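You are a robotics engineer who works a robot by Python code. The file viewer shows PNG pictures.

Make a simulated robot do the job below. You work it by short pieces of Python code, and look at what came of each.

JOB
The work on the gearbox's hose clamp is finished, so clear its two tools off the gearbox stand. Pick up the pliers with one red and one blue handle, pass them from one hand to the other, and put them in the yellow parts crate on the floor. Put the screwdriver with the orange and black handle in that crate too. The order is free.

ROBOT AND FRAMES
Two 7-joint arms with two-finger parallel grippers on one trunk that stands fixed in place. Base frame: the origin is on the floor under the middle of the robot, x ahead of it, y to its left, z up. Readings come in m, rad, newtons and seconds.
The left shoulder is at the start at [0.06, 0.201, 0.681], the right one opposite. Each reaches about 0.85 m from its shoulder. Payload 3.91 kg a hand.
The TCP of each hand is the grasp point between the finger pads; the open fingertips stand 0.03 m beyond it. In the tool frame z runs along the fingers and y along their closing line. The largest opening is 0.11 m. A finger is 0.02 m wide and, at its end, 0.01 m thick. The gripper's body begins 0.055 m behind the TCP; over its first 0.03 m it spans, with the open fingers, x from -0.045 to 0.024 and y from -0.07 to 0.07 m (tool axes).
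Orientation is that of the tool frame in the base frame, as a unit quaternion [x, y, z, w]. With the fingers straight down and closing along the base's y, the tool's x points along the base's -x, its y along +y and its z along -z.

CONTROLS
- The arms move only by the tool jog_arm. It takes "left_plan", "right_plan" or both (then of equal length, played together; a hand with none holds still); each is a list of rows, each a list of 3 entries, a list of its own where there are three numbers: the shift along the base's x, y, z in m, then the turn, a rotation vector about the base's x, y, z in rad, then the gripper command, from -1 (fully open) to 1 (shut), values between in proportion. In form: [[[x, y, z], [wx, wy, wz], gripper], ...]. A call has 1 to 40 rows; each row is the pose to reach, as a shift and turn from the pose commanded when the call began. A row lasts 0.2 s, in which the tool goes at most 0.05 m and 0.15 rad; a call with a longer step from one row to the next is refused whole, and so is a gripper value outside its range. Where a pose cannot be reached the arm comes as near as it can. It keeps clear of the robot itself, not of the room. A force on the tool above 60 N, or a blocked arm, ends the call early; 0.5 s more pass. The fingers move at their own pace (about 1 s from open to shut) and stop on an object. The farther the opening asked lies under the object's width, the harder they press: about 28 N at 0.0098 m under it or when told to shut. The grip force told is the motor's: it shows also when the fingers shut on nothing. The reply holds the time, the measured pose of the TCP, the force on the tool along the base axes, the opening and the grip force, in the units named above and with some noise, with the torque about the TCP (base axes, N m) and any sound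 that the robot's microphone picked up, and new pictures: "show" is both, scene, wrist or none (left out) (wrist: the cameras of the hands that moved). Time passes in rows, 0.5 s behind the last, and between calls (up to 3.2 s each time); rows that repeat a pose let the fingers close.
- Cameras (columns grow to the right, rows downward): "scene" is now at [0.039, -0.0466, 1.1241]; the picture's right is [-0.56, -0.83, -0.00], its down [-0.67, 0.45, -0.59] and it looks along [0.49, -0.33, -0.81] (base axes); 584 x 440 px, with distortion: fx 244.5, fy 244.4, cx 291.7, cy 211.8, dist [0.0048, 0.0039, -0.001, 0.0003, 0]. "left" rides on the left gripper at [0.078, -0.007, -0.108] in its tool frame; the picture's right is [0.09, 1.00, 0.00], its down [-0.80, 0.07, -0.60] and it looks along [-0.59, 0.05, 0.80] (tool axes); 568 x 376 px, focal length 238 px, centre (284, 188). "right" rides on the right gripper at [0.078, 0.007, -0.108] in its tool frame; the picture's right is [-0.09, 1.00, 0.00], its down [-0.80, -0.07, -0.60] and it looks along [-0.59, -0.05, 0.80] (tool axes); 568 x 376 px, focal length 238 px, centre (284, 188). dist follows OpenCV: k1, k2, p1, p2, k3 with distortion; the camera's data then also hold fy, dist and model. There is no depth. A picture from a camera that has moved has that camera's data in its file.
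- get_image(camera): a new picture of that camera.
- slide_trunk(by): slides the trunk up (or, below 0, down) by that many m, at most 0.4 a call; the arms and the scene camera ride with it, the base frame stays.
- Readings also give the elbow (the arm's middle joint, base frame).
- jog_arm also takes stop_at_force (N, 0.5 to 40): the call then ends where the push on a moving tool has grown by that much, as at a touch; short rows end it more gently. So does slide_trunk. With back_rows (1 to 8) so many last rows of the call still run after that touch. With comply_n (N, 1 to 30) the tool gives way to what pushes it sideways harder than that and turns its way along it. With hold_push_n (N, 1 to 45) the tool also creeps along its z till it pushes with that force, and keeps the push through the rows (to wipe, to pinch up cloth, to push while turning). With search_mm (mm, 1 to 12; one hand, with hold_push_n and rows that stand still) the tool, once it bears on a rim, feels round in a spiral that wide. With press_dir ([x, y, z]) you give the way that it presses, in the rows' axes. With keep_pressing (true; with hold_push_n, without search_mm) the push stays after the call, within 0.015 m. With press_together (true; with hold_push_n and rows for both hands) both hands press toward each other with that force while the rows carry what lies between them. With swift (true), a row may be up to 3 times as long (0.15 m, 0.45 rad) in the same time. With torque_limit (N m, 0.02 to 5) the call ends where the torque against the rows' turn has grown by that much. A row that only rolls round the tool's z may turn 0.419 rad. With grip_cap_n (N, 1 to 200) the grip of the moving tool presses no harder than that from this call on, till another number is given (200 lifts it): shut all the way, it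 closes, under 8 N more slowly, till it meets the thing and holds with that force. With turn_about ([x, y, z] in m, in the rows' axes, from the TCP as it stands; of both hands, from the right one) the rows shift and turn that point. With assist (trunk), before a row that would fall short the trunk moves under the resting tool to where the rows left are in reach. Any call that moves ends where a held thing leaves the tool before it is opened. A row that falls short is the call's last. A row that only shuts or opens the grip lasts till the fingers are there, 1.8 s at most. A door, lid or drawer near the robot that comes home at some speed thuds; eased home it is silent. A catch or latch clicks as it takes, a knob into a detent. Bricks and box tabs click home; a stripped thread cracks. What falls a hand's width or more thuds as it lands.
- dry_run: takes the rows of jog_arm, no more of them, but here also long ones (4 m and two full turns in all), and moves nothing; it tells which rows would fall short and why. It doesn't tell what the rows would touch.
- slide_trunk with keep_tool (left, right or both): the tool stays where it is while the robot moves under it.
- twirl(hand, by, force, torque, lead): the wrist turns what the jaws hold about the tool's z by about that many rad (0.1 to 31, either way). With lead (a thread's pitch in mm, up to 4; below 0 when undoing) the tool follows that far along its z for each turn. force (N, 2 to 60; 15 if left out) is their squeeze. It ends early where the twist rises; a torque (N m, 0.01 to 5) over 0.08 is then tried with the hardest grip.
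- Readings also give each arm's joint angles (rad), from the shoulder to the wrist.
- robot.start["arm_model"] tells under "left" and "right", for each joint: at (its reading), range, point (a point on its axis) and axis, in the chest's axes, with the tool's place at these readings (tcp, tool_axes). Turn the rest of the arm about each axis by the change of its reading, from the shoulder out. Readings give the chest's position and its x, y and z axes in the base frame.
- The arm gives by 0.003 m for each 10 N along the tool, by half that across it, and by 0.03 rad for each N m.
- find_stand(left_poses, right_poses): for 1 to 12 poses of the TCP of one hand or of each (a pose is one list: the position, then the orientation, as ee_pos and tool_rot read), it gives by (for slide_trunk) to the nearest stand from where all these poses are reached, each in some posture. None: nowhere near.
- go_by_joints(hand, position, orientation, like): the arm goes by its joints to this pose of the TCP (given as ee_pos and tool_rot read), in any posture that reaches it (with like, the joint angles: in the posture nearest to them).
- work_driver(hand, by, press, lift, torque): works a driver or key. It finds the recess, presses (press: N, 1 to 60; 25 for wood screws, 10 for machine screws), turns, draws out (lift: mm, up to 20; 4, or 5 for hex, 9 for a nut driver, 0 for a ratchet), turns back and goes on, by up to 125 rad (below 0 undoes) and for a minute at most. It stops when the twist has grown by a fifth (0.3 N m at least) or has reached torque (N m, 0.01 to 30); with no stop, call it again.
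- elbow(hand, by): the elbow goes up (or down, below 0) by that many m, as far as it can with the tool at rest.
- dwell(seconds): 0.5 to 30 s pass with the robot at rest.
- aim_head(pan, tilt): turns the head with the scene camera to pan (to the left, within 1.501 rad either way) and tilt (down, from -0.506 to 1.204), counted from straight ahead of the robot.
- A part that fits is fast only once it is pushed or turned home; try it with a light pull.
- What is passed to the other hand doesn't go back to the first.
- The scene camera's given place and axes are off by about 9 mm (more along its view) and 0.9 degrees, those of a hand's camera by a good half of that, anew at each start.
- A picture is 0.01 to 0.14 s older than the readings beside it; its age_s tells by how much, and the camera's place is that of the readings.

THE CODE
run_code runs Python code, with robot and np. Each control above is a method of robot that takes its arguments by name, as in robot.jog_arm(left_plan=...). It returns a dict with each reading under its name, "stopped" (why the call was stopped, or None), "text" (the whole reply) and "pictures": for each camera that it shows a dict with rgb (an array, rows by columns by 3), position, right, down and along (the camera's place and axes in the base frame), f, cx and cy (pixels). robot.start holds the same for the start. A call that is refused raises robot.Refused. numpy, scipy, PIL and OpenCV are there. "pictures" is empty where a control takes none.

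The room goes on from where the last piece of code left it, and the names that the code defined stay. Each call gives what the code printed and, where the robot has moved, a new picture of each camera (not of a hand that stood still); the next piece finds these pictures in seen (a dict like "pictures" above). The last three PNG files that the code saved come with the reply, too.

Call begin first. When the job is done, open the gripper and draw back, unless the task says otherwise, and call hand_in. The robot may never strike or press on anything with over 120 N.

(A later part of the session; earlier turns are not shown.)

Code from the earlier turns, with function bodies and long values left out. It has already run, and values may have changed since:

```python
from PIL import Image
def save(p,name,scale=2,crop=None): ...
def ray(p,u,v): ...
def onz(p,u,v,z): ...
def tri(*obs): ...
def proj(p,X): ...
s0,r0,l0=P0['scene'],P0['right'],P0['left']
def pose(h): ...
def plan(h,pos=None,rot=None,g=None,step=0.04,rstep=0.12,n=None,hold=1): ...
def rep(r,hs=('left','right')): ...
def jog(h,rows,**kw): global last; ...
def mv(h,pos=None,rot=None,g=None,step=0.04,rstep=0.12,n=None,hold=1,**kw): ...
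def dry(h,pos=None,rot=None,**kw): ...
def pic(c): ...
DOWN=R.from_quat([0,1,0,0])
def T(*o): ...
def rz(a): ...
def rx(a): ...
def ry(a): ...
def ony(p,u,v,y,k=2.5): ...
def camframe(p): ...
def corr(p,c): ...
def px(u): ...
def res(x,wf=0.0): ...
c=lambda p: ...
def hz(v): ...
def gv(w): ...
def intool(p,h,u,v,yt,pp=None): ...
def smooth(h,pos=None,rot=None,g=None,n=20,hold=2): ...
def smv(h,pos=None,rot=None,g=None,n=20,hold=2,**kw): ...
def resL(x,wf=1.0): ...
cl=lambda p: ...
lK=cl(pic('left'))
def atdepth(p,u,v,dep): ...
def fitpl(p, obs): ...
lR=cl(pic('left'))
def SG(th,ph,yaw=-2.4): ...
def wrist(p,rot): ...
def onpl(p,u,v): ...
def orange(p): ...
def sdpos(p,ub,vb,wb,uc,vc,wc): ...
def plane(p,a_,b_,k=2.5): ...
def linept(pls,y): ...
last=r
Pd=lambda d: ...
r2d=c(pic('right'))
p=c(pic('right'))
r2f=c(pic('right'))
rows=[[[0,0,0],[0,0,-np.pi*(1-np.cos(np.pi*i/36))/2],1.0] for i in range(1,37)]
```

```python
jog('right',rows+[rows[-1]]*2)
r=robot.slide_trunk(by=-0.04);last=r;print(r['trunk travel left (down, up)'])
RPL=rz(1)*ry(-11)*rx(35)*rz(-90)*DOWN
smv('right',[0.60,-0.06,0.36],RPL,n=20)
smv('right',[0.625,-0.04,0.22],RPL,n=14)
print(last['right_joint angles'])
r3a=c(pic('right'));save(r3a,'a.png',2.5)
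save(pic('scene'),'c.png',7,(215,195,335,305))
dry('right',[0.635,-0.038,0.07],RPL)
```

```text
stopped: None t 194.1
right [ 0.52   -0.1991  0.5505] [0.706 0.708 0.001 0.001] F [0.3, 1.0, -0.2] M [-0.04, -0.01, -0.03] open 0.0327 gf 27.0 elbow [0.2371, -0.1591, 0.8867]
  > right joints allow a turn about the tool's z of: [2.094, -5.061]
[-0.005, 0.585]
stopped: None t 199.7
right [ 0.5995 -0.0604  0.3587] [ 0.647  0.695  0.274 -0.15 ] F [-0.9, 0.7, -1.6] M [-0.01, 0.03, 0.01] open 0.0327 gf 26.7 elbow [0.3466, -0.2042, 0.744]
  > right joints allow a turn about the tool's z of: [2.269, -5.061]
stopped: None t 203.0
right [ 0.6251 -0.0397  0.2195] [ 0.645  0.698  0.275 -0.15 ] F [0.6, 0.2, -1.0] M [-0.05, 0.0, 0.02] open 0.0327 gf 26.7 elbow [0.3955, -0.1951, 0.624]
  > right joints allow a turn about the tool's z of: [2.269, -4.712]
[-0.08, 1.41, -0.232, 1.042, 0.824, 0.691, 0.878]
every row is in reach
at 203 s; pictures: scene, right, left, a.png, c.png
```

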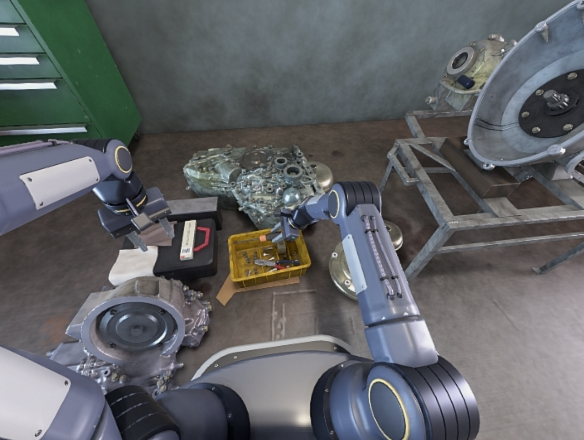

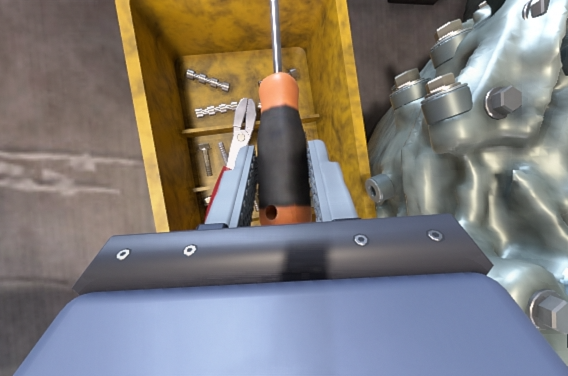

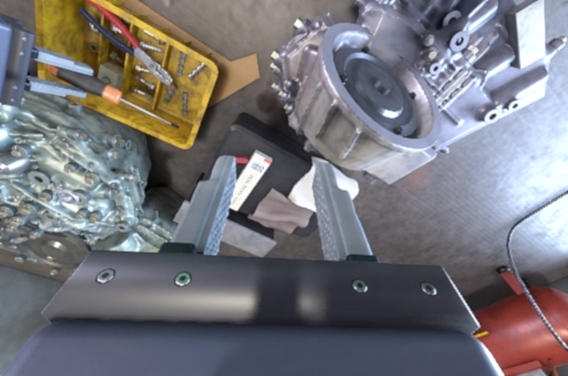

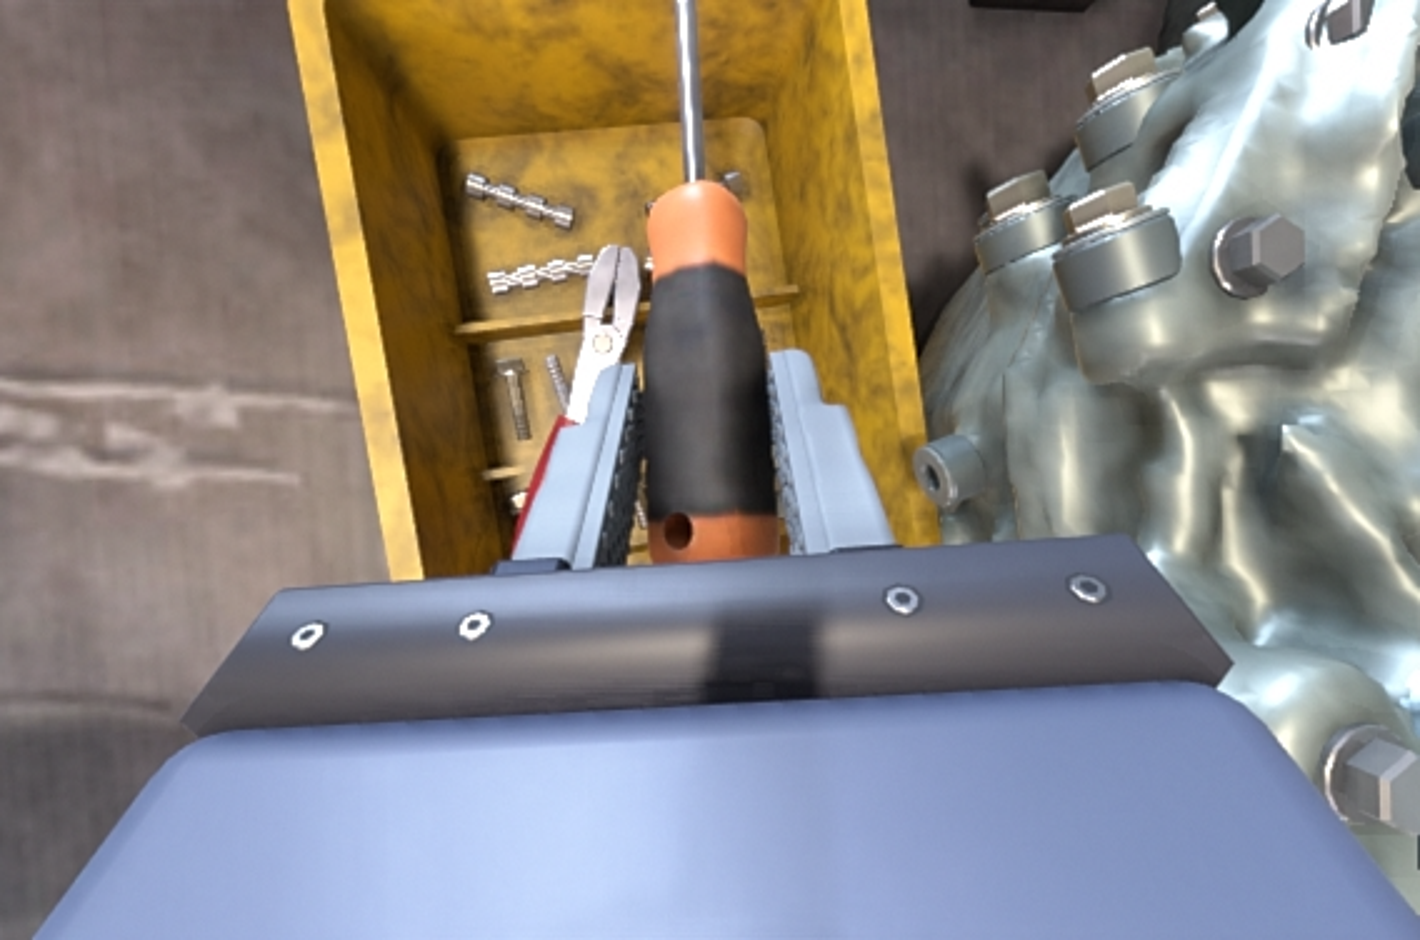

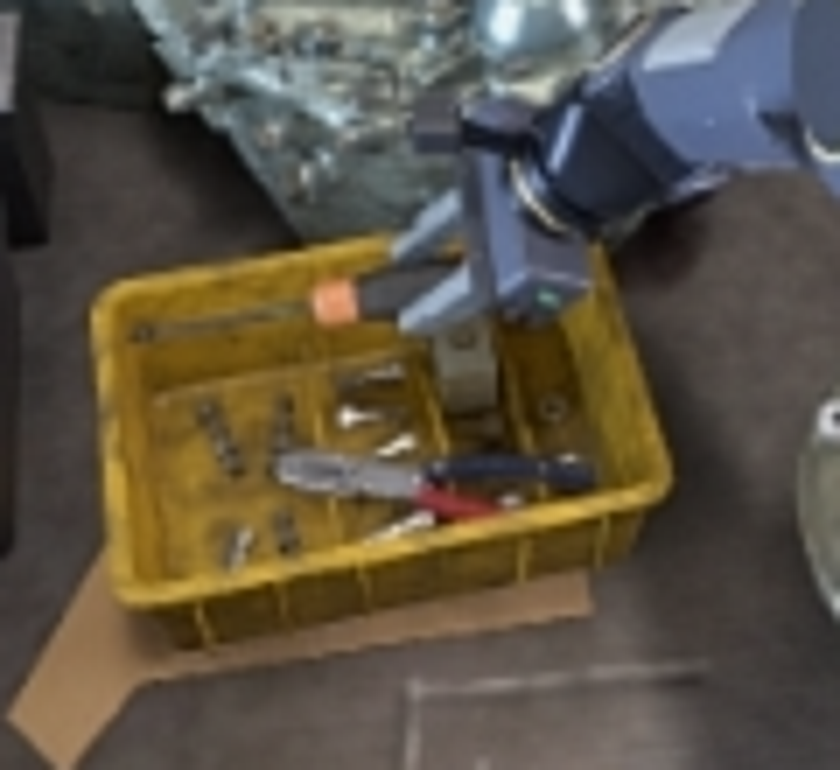

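```python
l3=cl(pic('left'));s3=pic('scene');save(l3,'a.png',6,(0,20,240,170))
print('tip',tri((l3,178,126.5),(s3,215+130/7,195+335/7)))
print('collar front',tri((l3,121,99),(s3,215+313/7,195+305/7)),tri((l3,121,99),(r3a,278,74)))
print('floor end',onz(r3a,450/2.5,142/2.5,0.008),onz(r3a,760/2.5,118/2.5,0.008))
print('trans boss',T((r3a,932,478),(lK,374,165),(lR,340*1.25,203*1.25)))
mv('right',[0.634,-0.040,0.125],RPL,step=0.01,stop_at_force=4,hold=2)
r3b=c(pic('right'));save(r3b,'b.png',2)
save(pic('scene'),'c.png',7,(215,195,335,305))
```

```text
tip (array([0.5942, 0.1446, 0.2401]), [0.0038, 0.0038])
collar front (array([0.6063, 0.0465, 0.2331]), [0.0042, 0.0042]) (array([0.6286, 0.0338, 0.1929]), [0.0024, 0.0024])
floor end [0.5237 0.1416 0.008 ] [0.6977 0.1573 0.008 ]
trans boss (array([ 0.7136, -0.0514,  0.1575]), [0.0017, 0.0012, 0.0011])
stopped: None t 207.4
right [ 0.6345 -0.039   0.1262] [ 0.645  0.698  0.275 -0.15 ] F [0.0, -0.1, 0.0] M [-0.09, -0.01, -0.03] open 0.0327 gf 27.2 elbow [0.3964, -0.1879, 0.5227]
  > right joints allow a turn about the tool's z of: [2.094, -4.363]
at 207 s; pictures: scene, right, a.png, b.png, c.png
```

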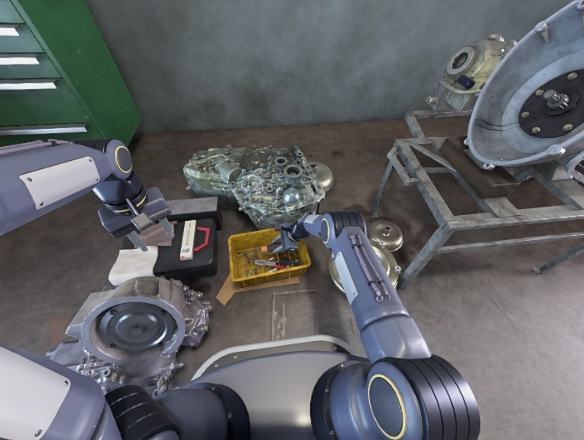

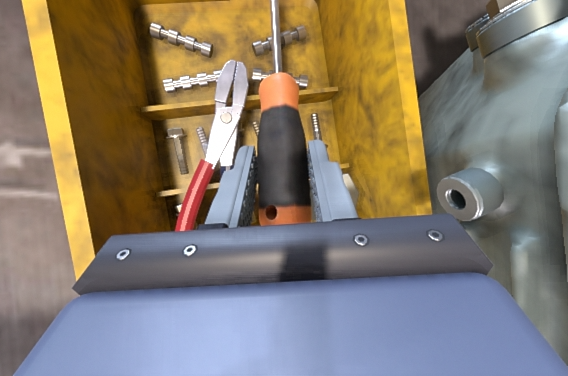

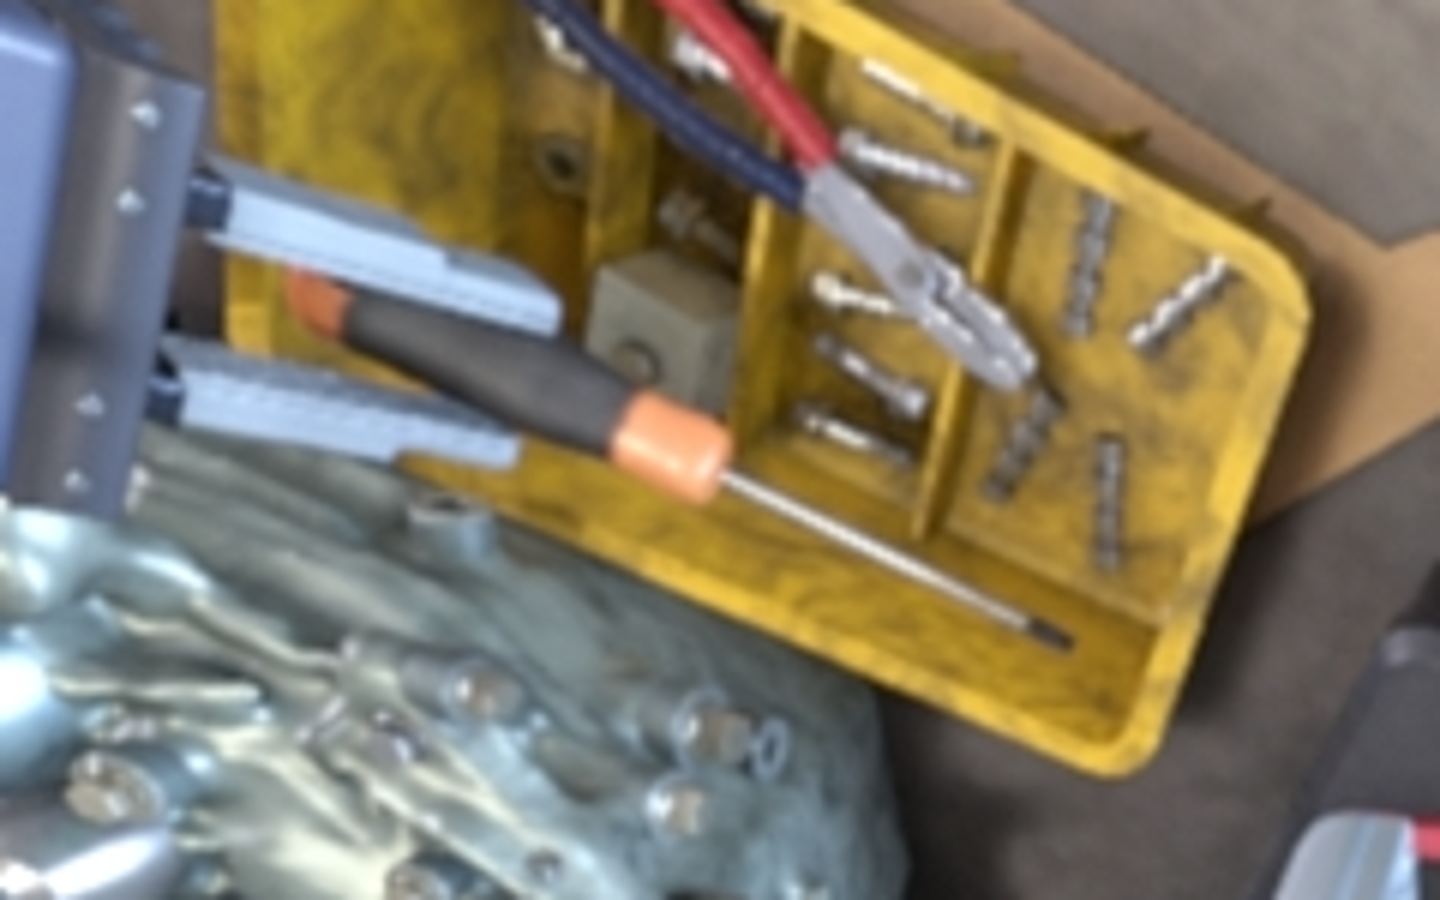

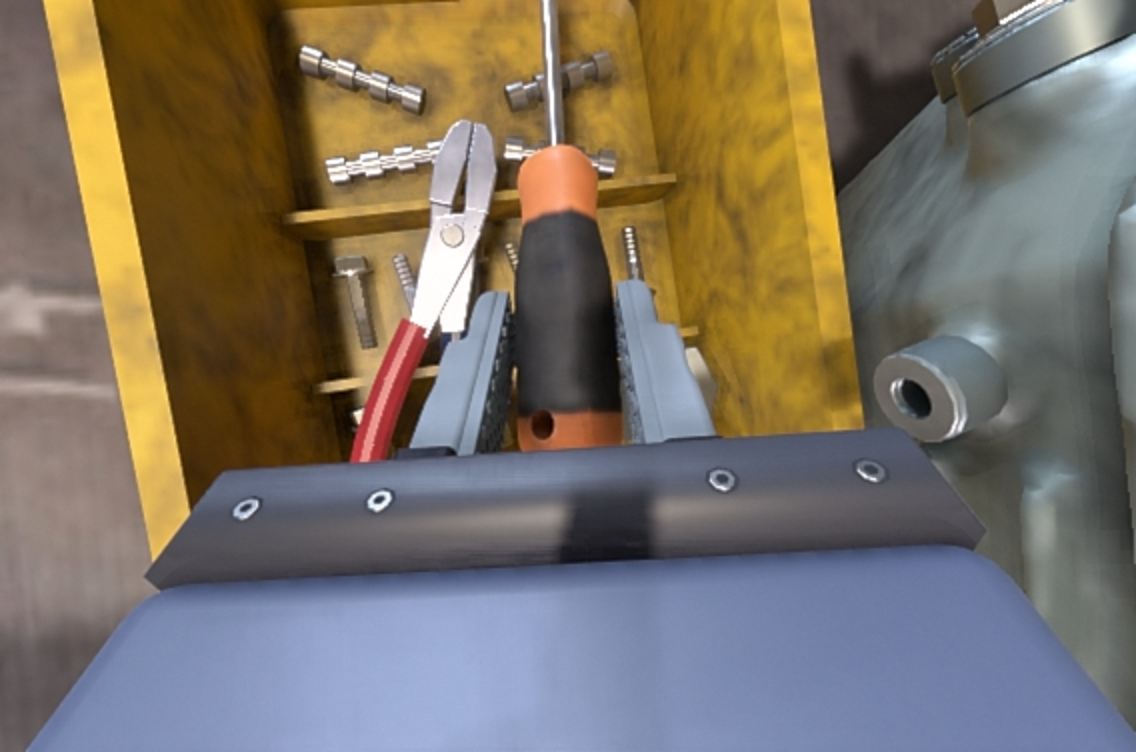

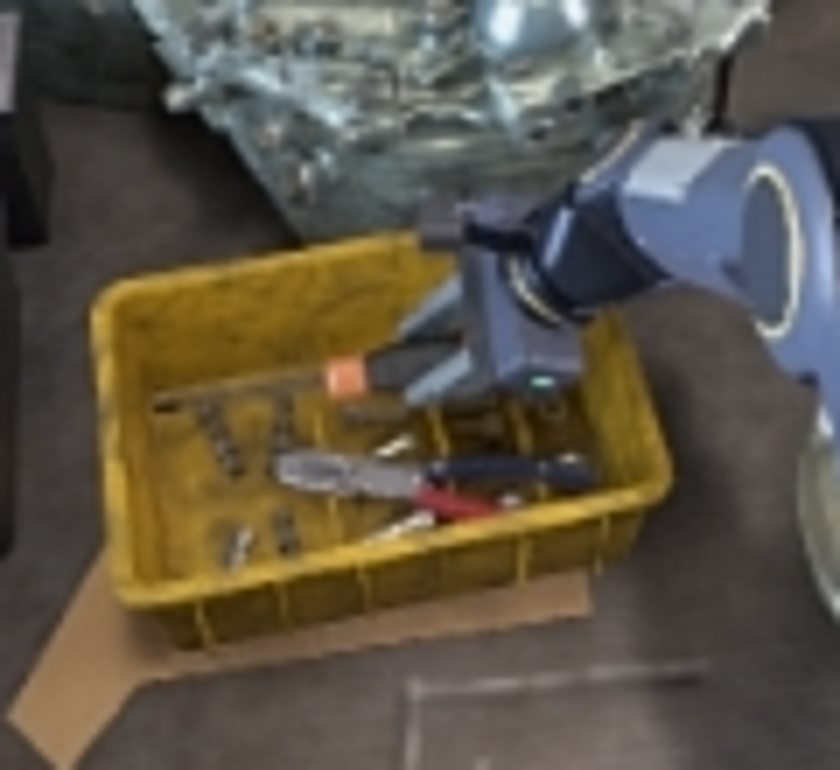

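```python
RPL=rz(1)*ry(-11)*rx(38)*rz(-90)*DOWN
mv('right',[0.634,-0.036,0.10],RPL,step=0.005,rstep=0.02,stop_at_force=3,hold=2)
if last['stopped'] is None:
    mv('right',[0.634,-0.036,0.066],RPL,step=0.002,stop_at_force=2,hold=2)
r3c=c(pic('right'));save(r3c,'b.png',2)
l3b=cl(pic('left'));save(l3b,'a.png',6,(0,0,240,170))
save(pic('scene'),'c.png',7,(215,195,335,305))
```

```text
stopped: None t 209.2
right [ 0.6348 -0.0351  0.1   ] [ 0.637  0.693  0.293 -0.166] F [0.6, 0.1, -1.1] M [-0.04, 0.0, 0.0] open 0.0327 gf 26.4 elbow [0.3886, -0.1923, 0.484]
  > right joints allow a turn about the tool's z of: [2.094, -4.189]
stopped: stopped in row 15 (right hand): the force on the tool changed by as much as was asked; the commanded pose now lies on the row's line, as far along as the tool got t 212.8
right [ 0.6325 -0.0365  0.0747] [ 0.637  0.693  0.293 -0.167] F [-2.0, -0.5, 1.7] M [-0.02, 0.02, -0.04] open 0.0327 gf 26.7 elbow [0.3784, -0.1879, 0.4488]
  > right joints allow a turn about the tool's z of: [2.094, -4.014]
  > stopped in row 15 (right hand): the force on the tool changed by as much as was asked; the commanded pose now lies on the row's line, as far along as the tool got
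at 213 s; pictures: scene, right, b.png, a.png, c.png
```

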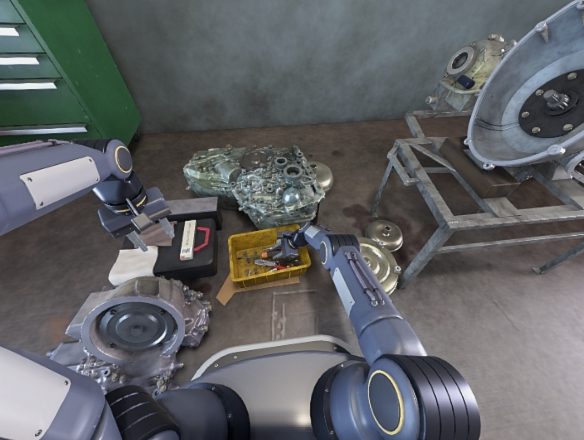

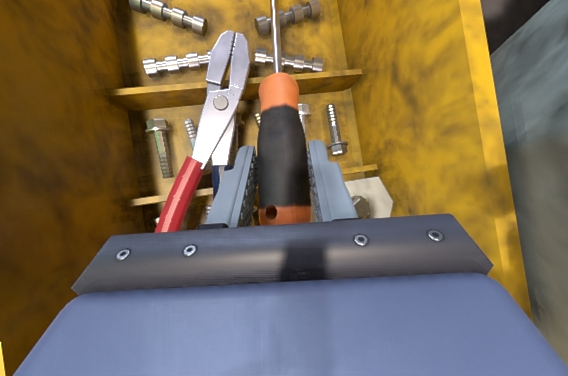

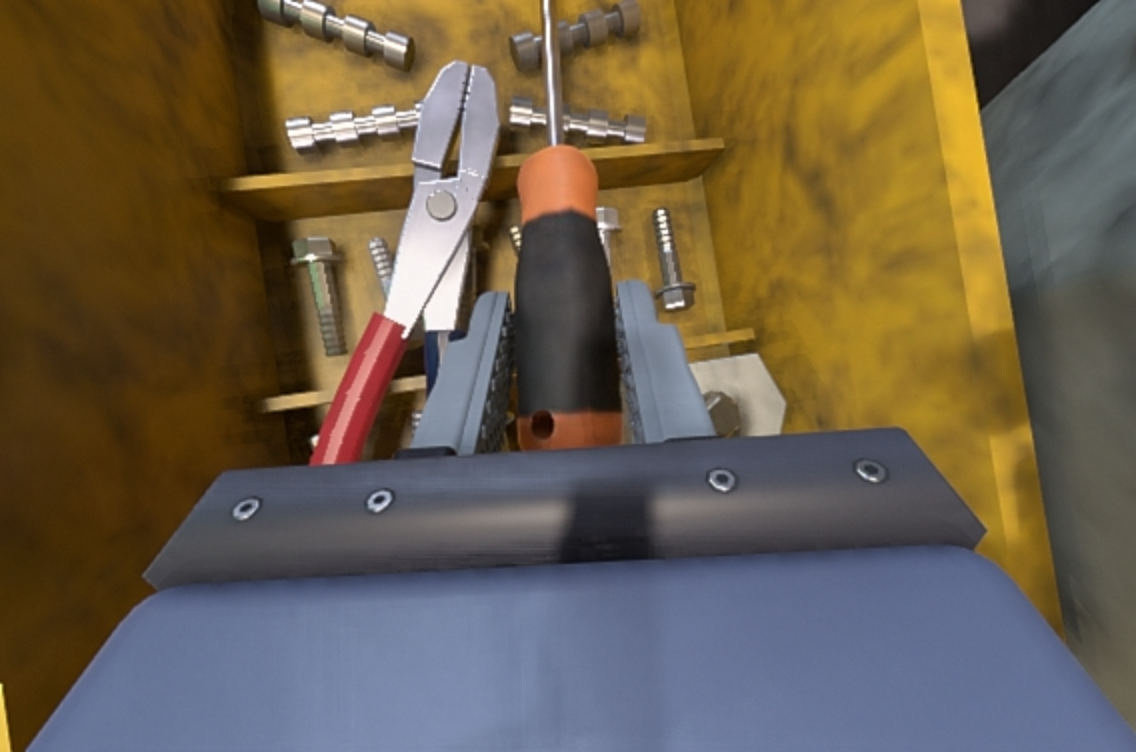

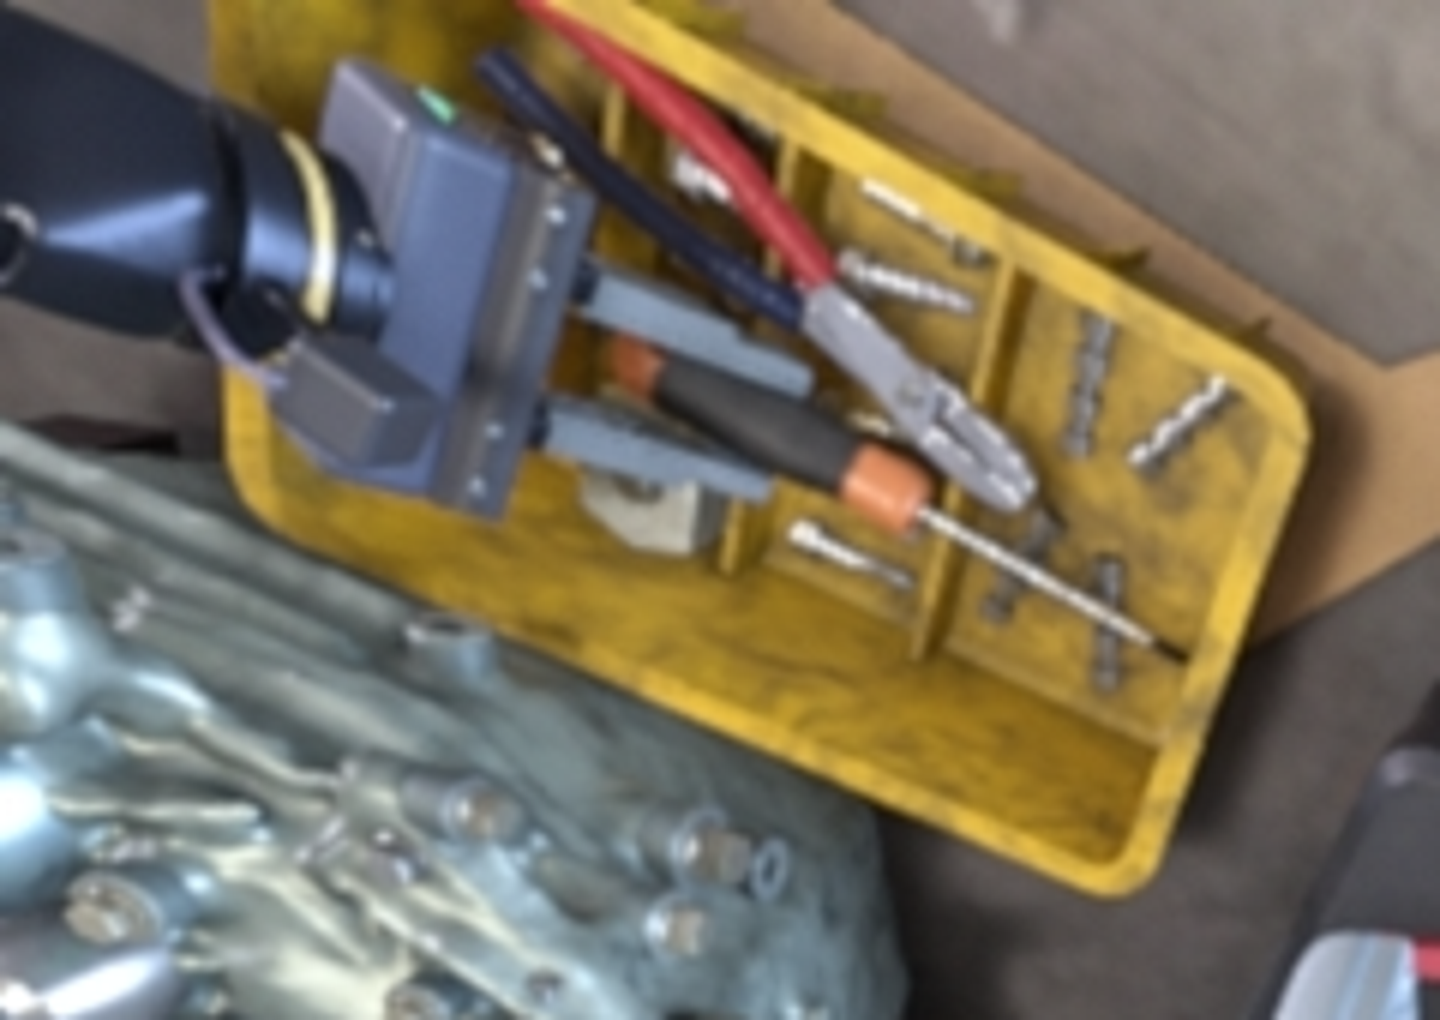

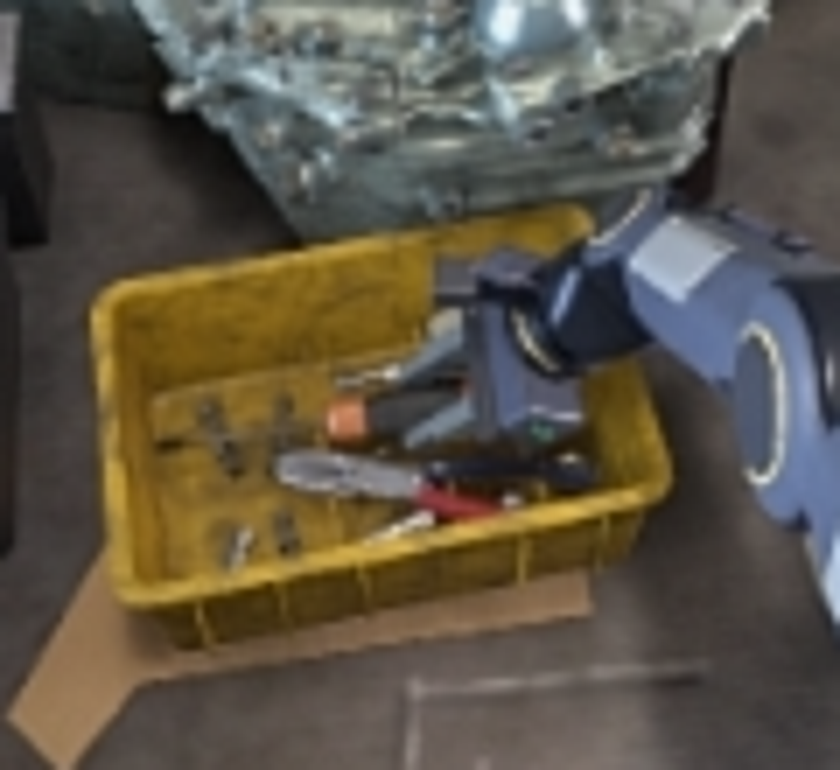

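```python
jog('right',[[[0,0,0.0005],[0,0,0],gv(w)] for w in (0.026,0.030,0.033,0.036,0.039,0.042,0.043,0.043,0.043)])
r3d=c(pic('right'));save(r3d,'a.png',2)
p0,_=pose('right')
mv('right',p0+[-0.006,-0.003,0.04],step=0.004,stop_at_force=5,hold=2)
r3e=c(pic('right'));save(r3e,'b.png',2)
if last['stopped'] is None:
    mv('right',[0.60,-0.04,0.27],step=0.02,hold=2)
    r3f=c(pic('right'));save(r3f,'c.png',2.5)
```

```text
stopped: None t 215.6
right [ 0.6334 -0.0348  0.0758] [ 0.639  0.693  0.289 -0.167] F [-0.3, 1.0, -0.3] M [0.02, 0.01, -0.01] open 0.0431 gf 0.0 elbow [0.3796, -0.1844, 0.4524]
  > right joints allow a turn about the tool's z of: [2.094, -4.014]
stopped: None t 218.4
right [ 0.6279 -0.0404  0.1153] [ 0.639  0.693  0.29  -0.167] F [0.7, 0.3, -0.9] M [0.01, 0.05, 0.02] open 0.0431 gf 0.0 elbow [0.389, -0.1996, 0.5102]
  > right joints allow a turn about the tool's z of: [2.269, -4.189]
stopped: None t 220.7
right [ 0.5988 -0.0389  0.2709] [ 0.639  0.693  0.289 -0.167] F [-0.1, 0.6, -0.2] M [0.0, -0.01, -0.01] open 0.0431 gf 0.1 elbow [0.3806, -0.2171, 0.674]
  > right joints allow a turn about the tool's z of: [2.269, -4.887]
at 221 s; pictures: scene, right, a.png, b.png, c.png
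```

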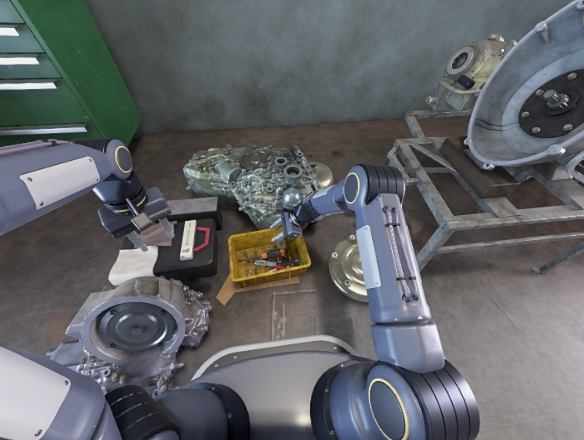

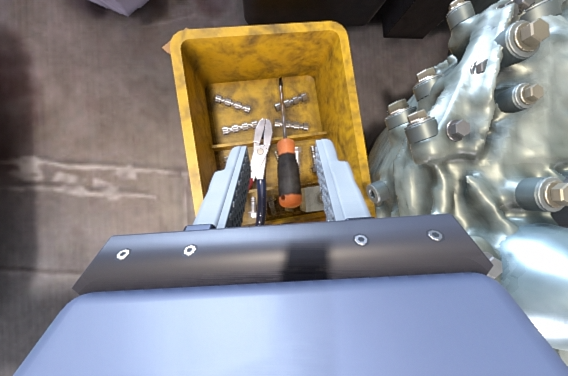

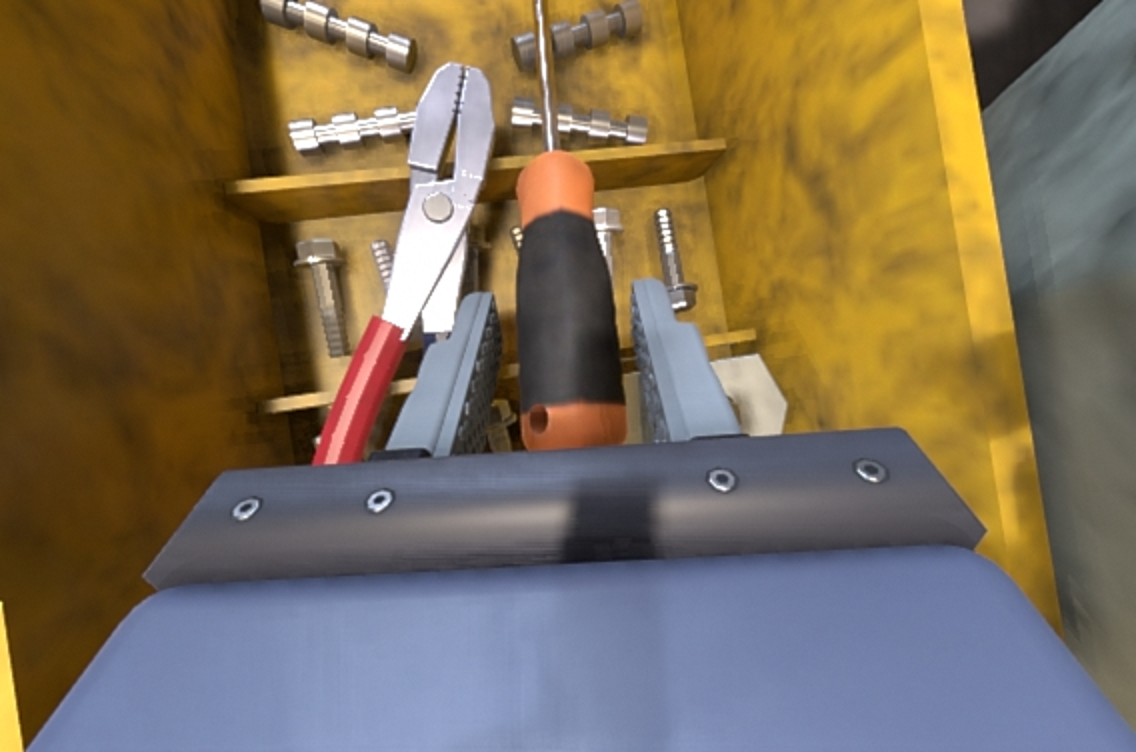

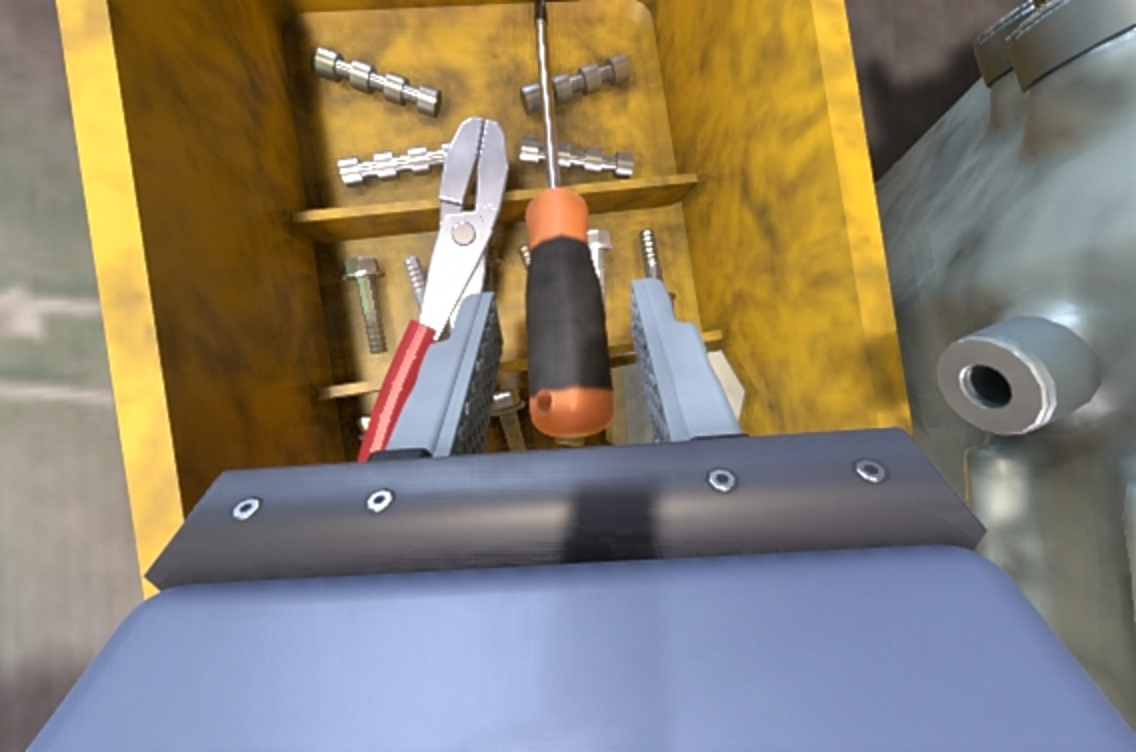

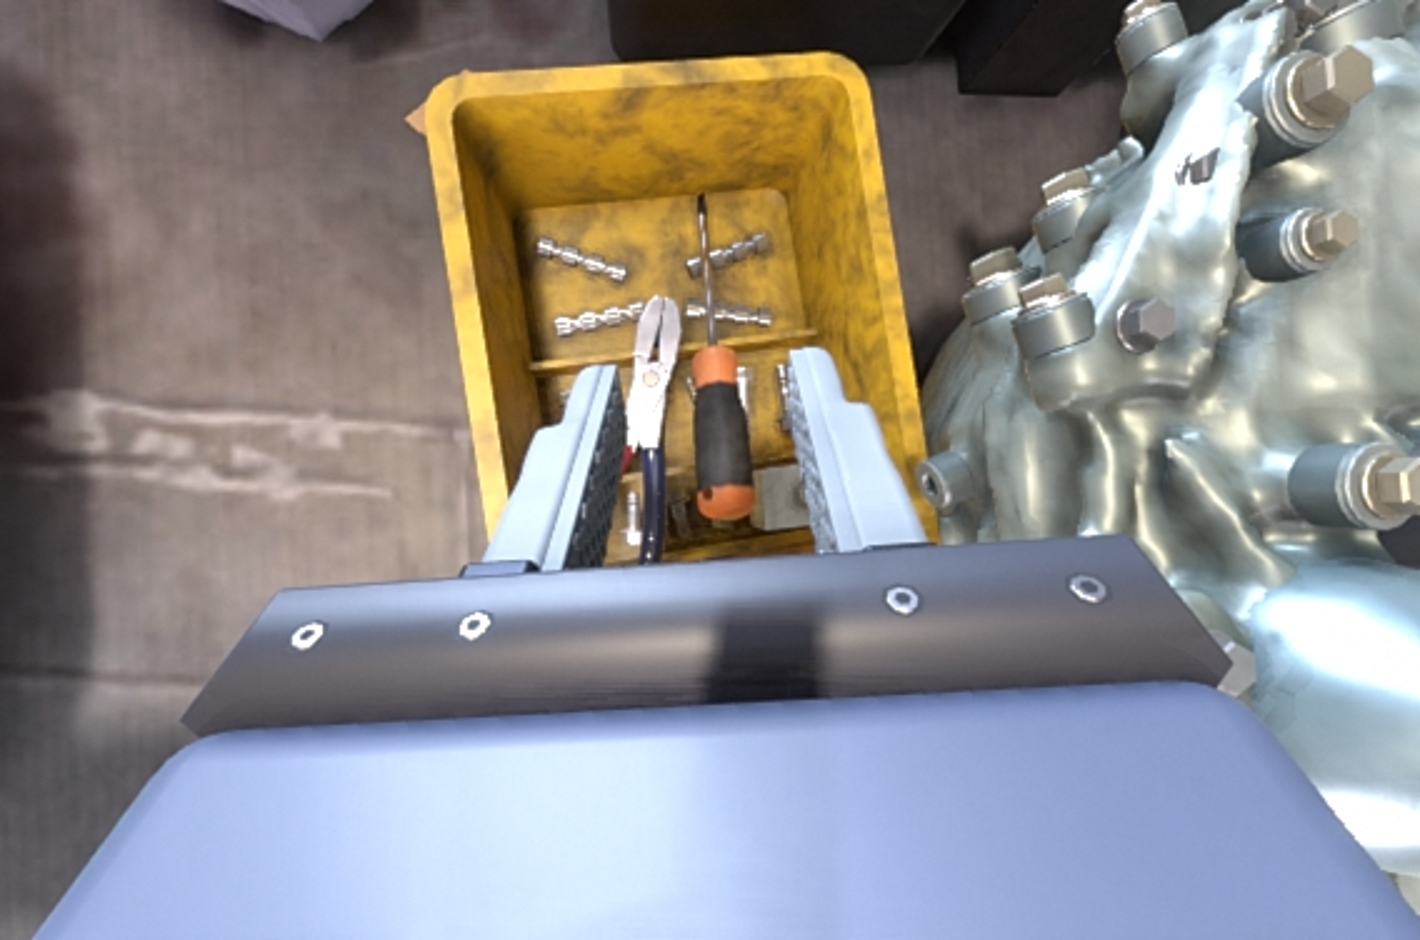

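```python
mv('right',[0.40,-0.30,0.56],DOWN,g=-1.0)
mv('left',[0.42,0.20,0.55],DOWN,g=-1.0,hold=3)
r=robot.slide_trunk(by=0.12);last=r
r=robot.dwell(seconds=3);last=r;rep(r)
r=robot.aim_head(pan=-0.593,tilt=0.937);last=r;sZ=r['pictures']['scene']
Image.fromarray(np.hstack([s0['rgb'],sZ['rgb']])).resize((1752,660),Image.BICUBIC).save('a.png')
save(sZ,'b.png',7,(145,215,265,320))
save(pic('right'),'c.png',2.5)
```

```text
stopped: None t 224.0
right [ 0.4002 -0.2993  0.5616] [-0.002  1.     0.001 -0.003] F [0.5, -0.1, -0.4] M [0.03, -0.01, -0.03] open 0.1096 gf 0.1 elbow [0.1094, -0.3024, 0.8835]
  > right joints allow a turn about the tool's z of: [4.363, -2.967]
stopped: None t 225.7
left [0.4205 0.2005 0.5507] [0. 1. 0. 0.] F [-0.1, -0.2, 0.2] M [0.02, 0.0, -0.01] open 0.1097 gf 0.1 elbow [0.143, 0.2547, 0.8855]
  > left joints allow a turn about the tool's z of: [3.316, -4.014]
stopped: None t 230.7
left [0.4207 0.1996 0.6677] [0. 1. 0. 0.] F [0.5, 0.5, -0.2] M [0.01, -0.03, -0.01] open 0.1097 gf 0.1 elbow [0.1413, 0.2546, 1.0048]
right [ 0.4012 -0.3006  0.6809] [ 0.     1.     0.001 -0.005] F [0.7, 0.3, 0.4] M [0.01, 0.05, 0.0] open 0.1096 gf 0.2 elbow [0.1123, -0.297, 1.0004]
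at 232 s; pictures: scene, right, left, a.png, b.png, c.png
```

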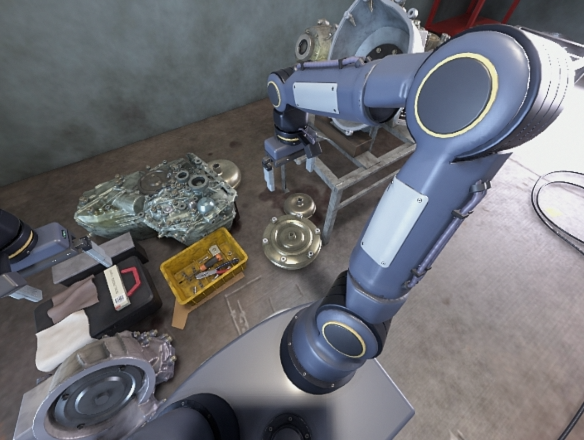

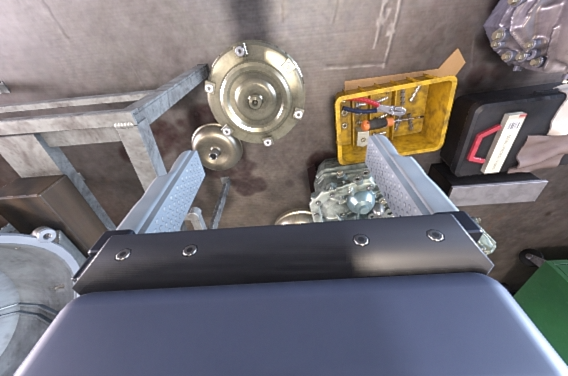

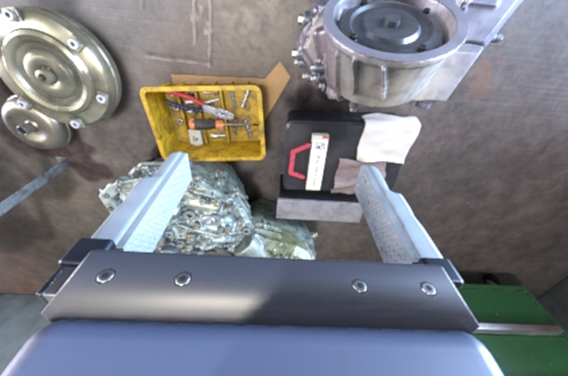

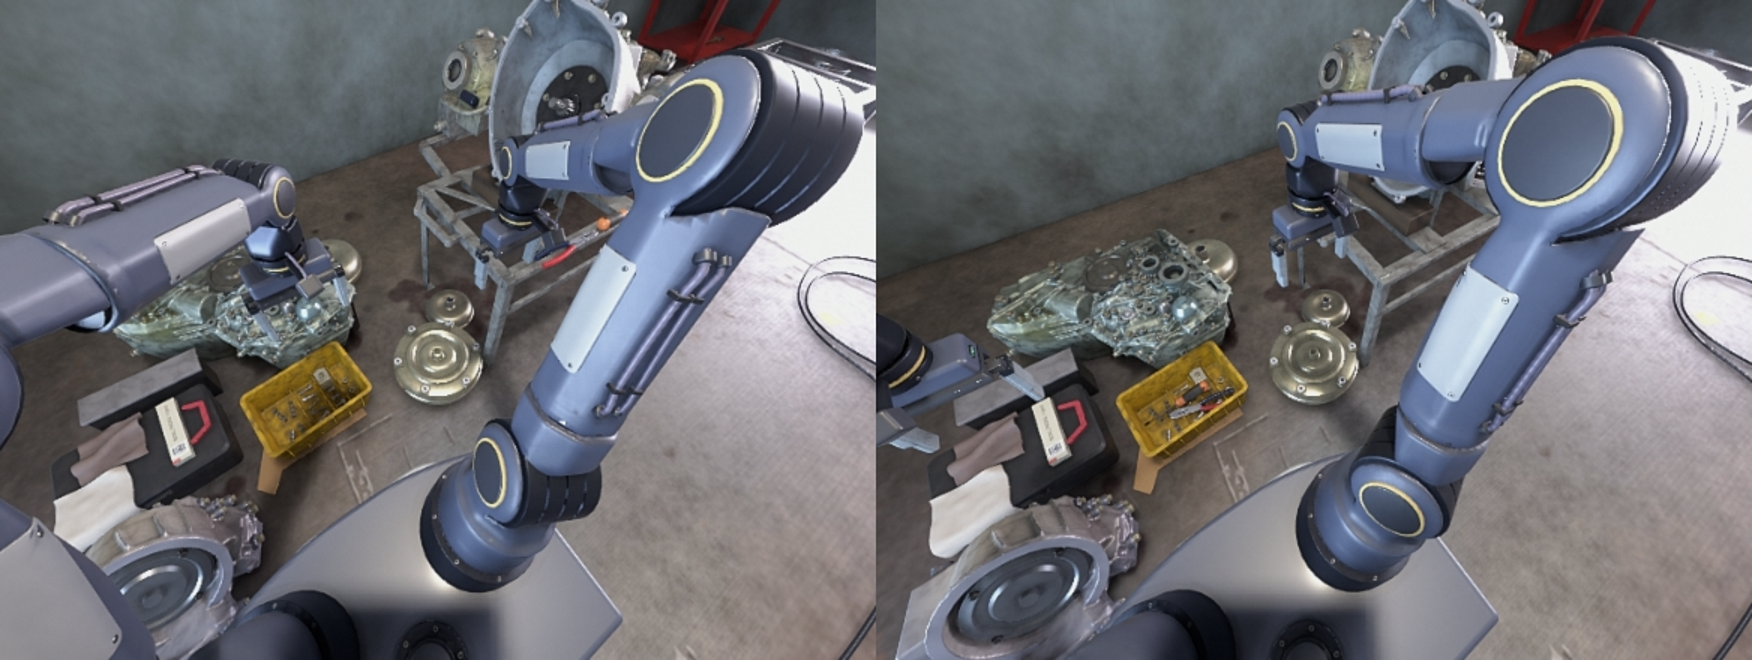

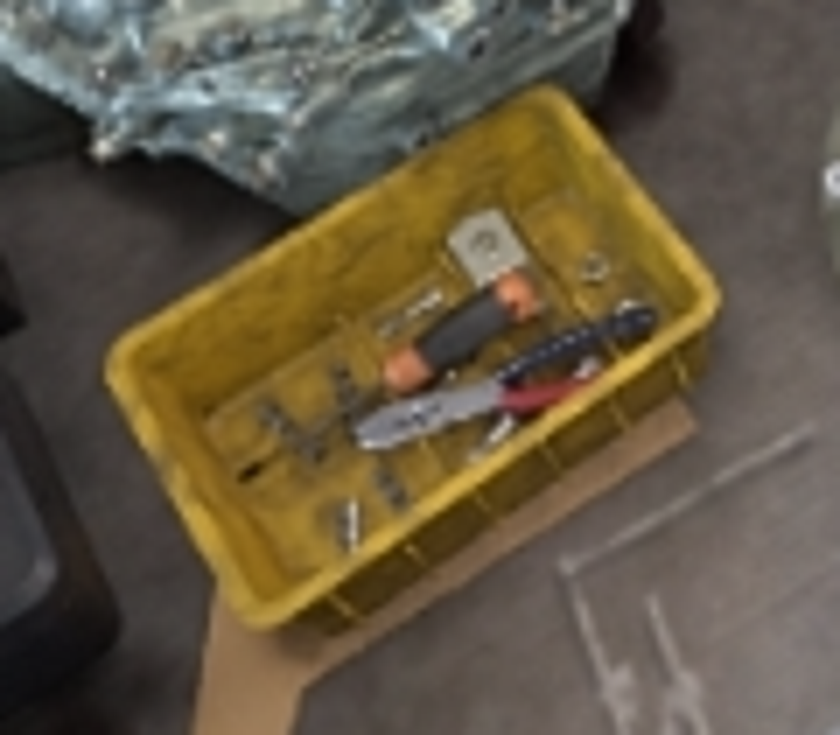

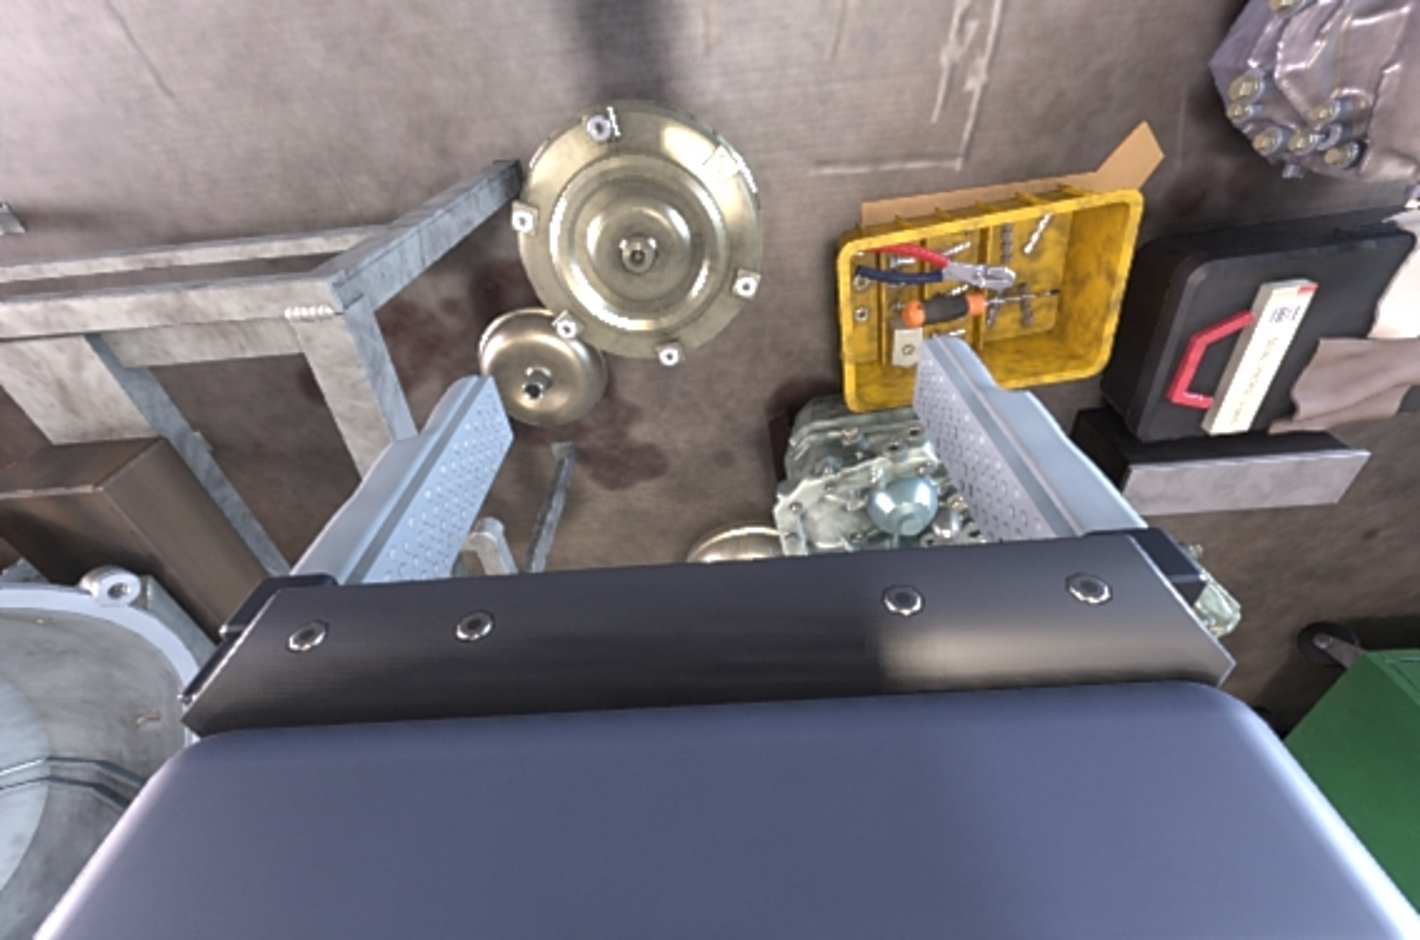

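Request:
hand_in()

```text
Handed in.
```

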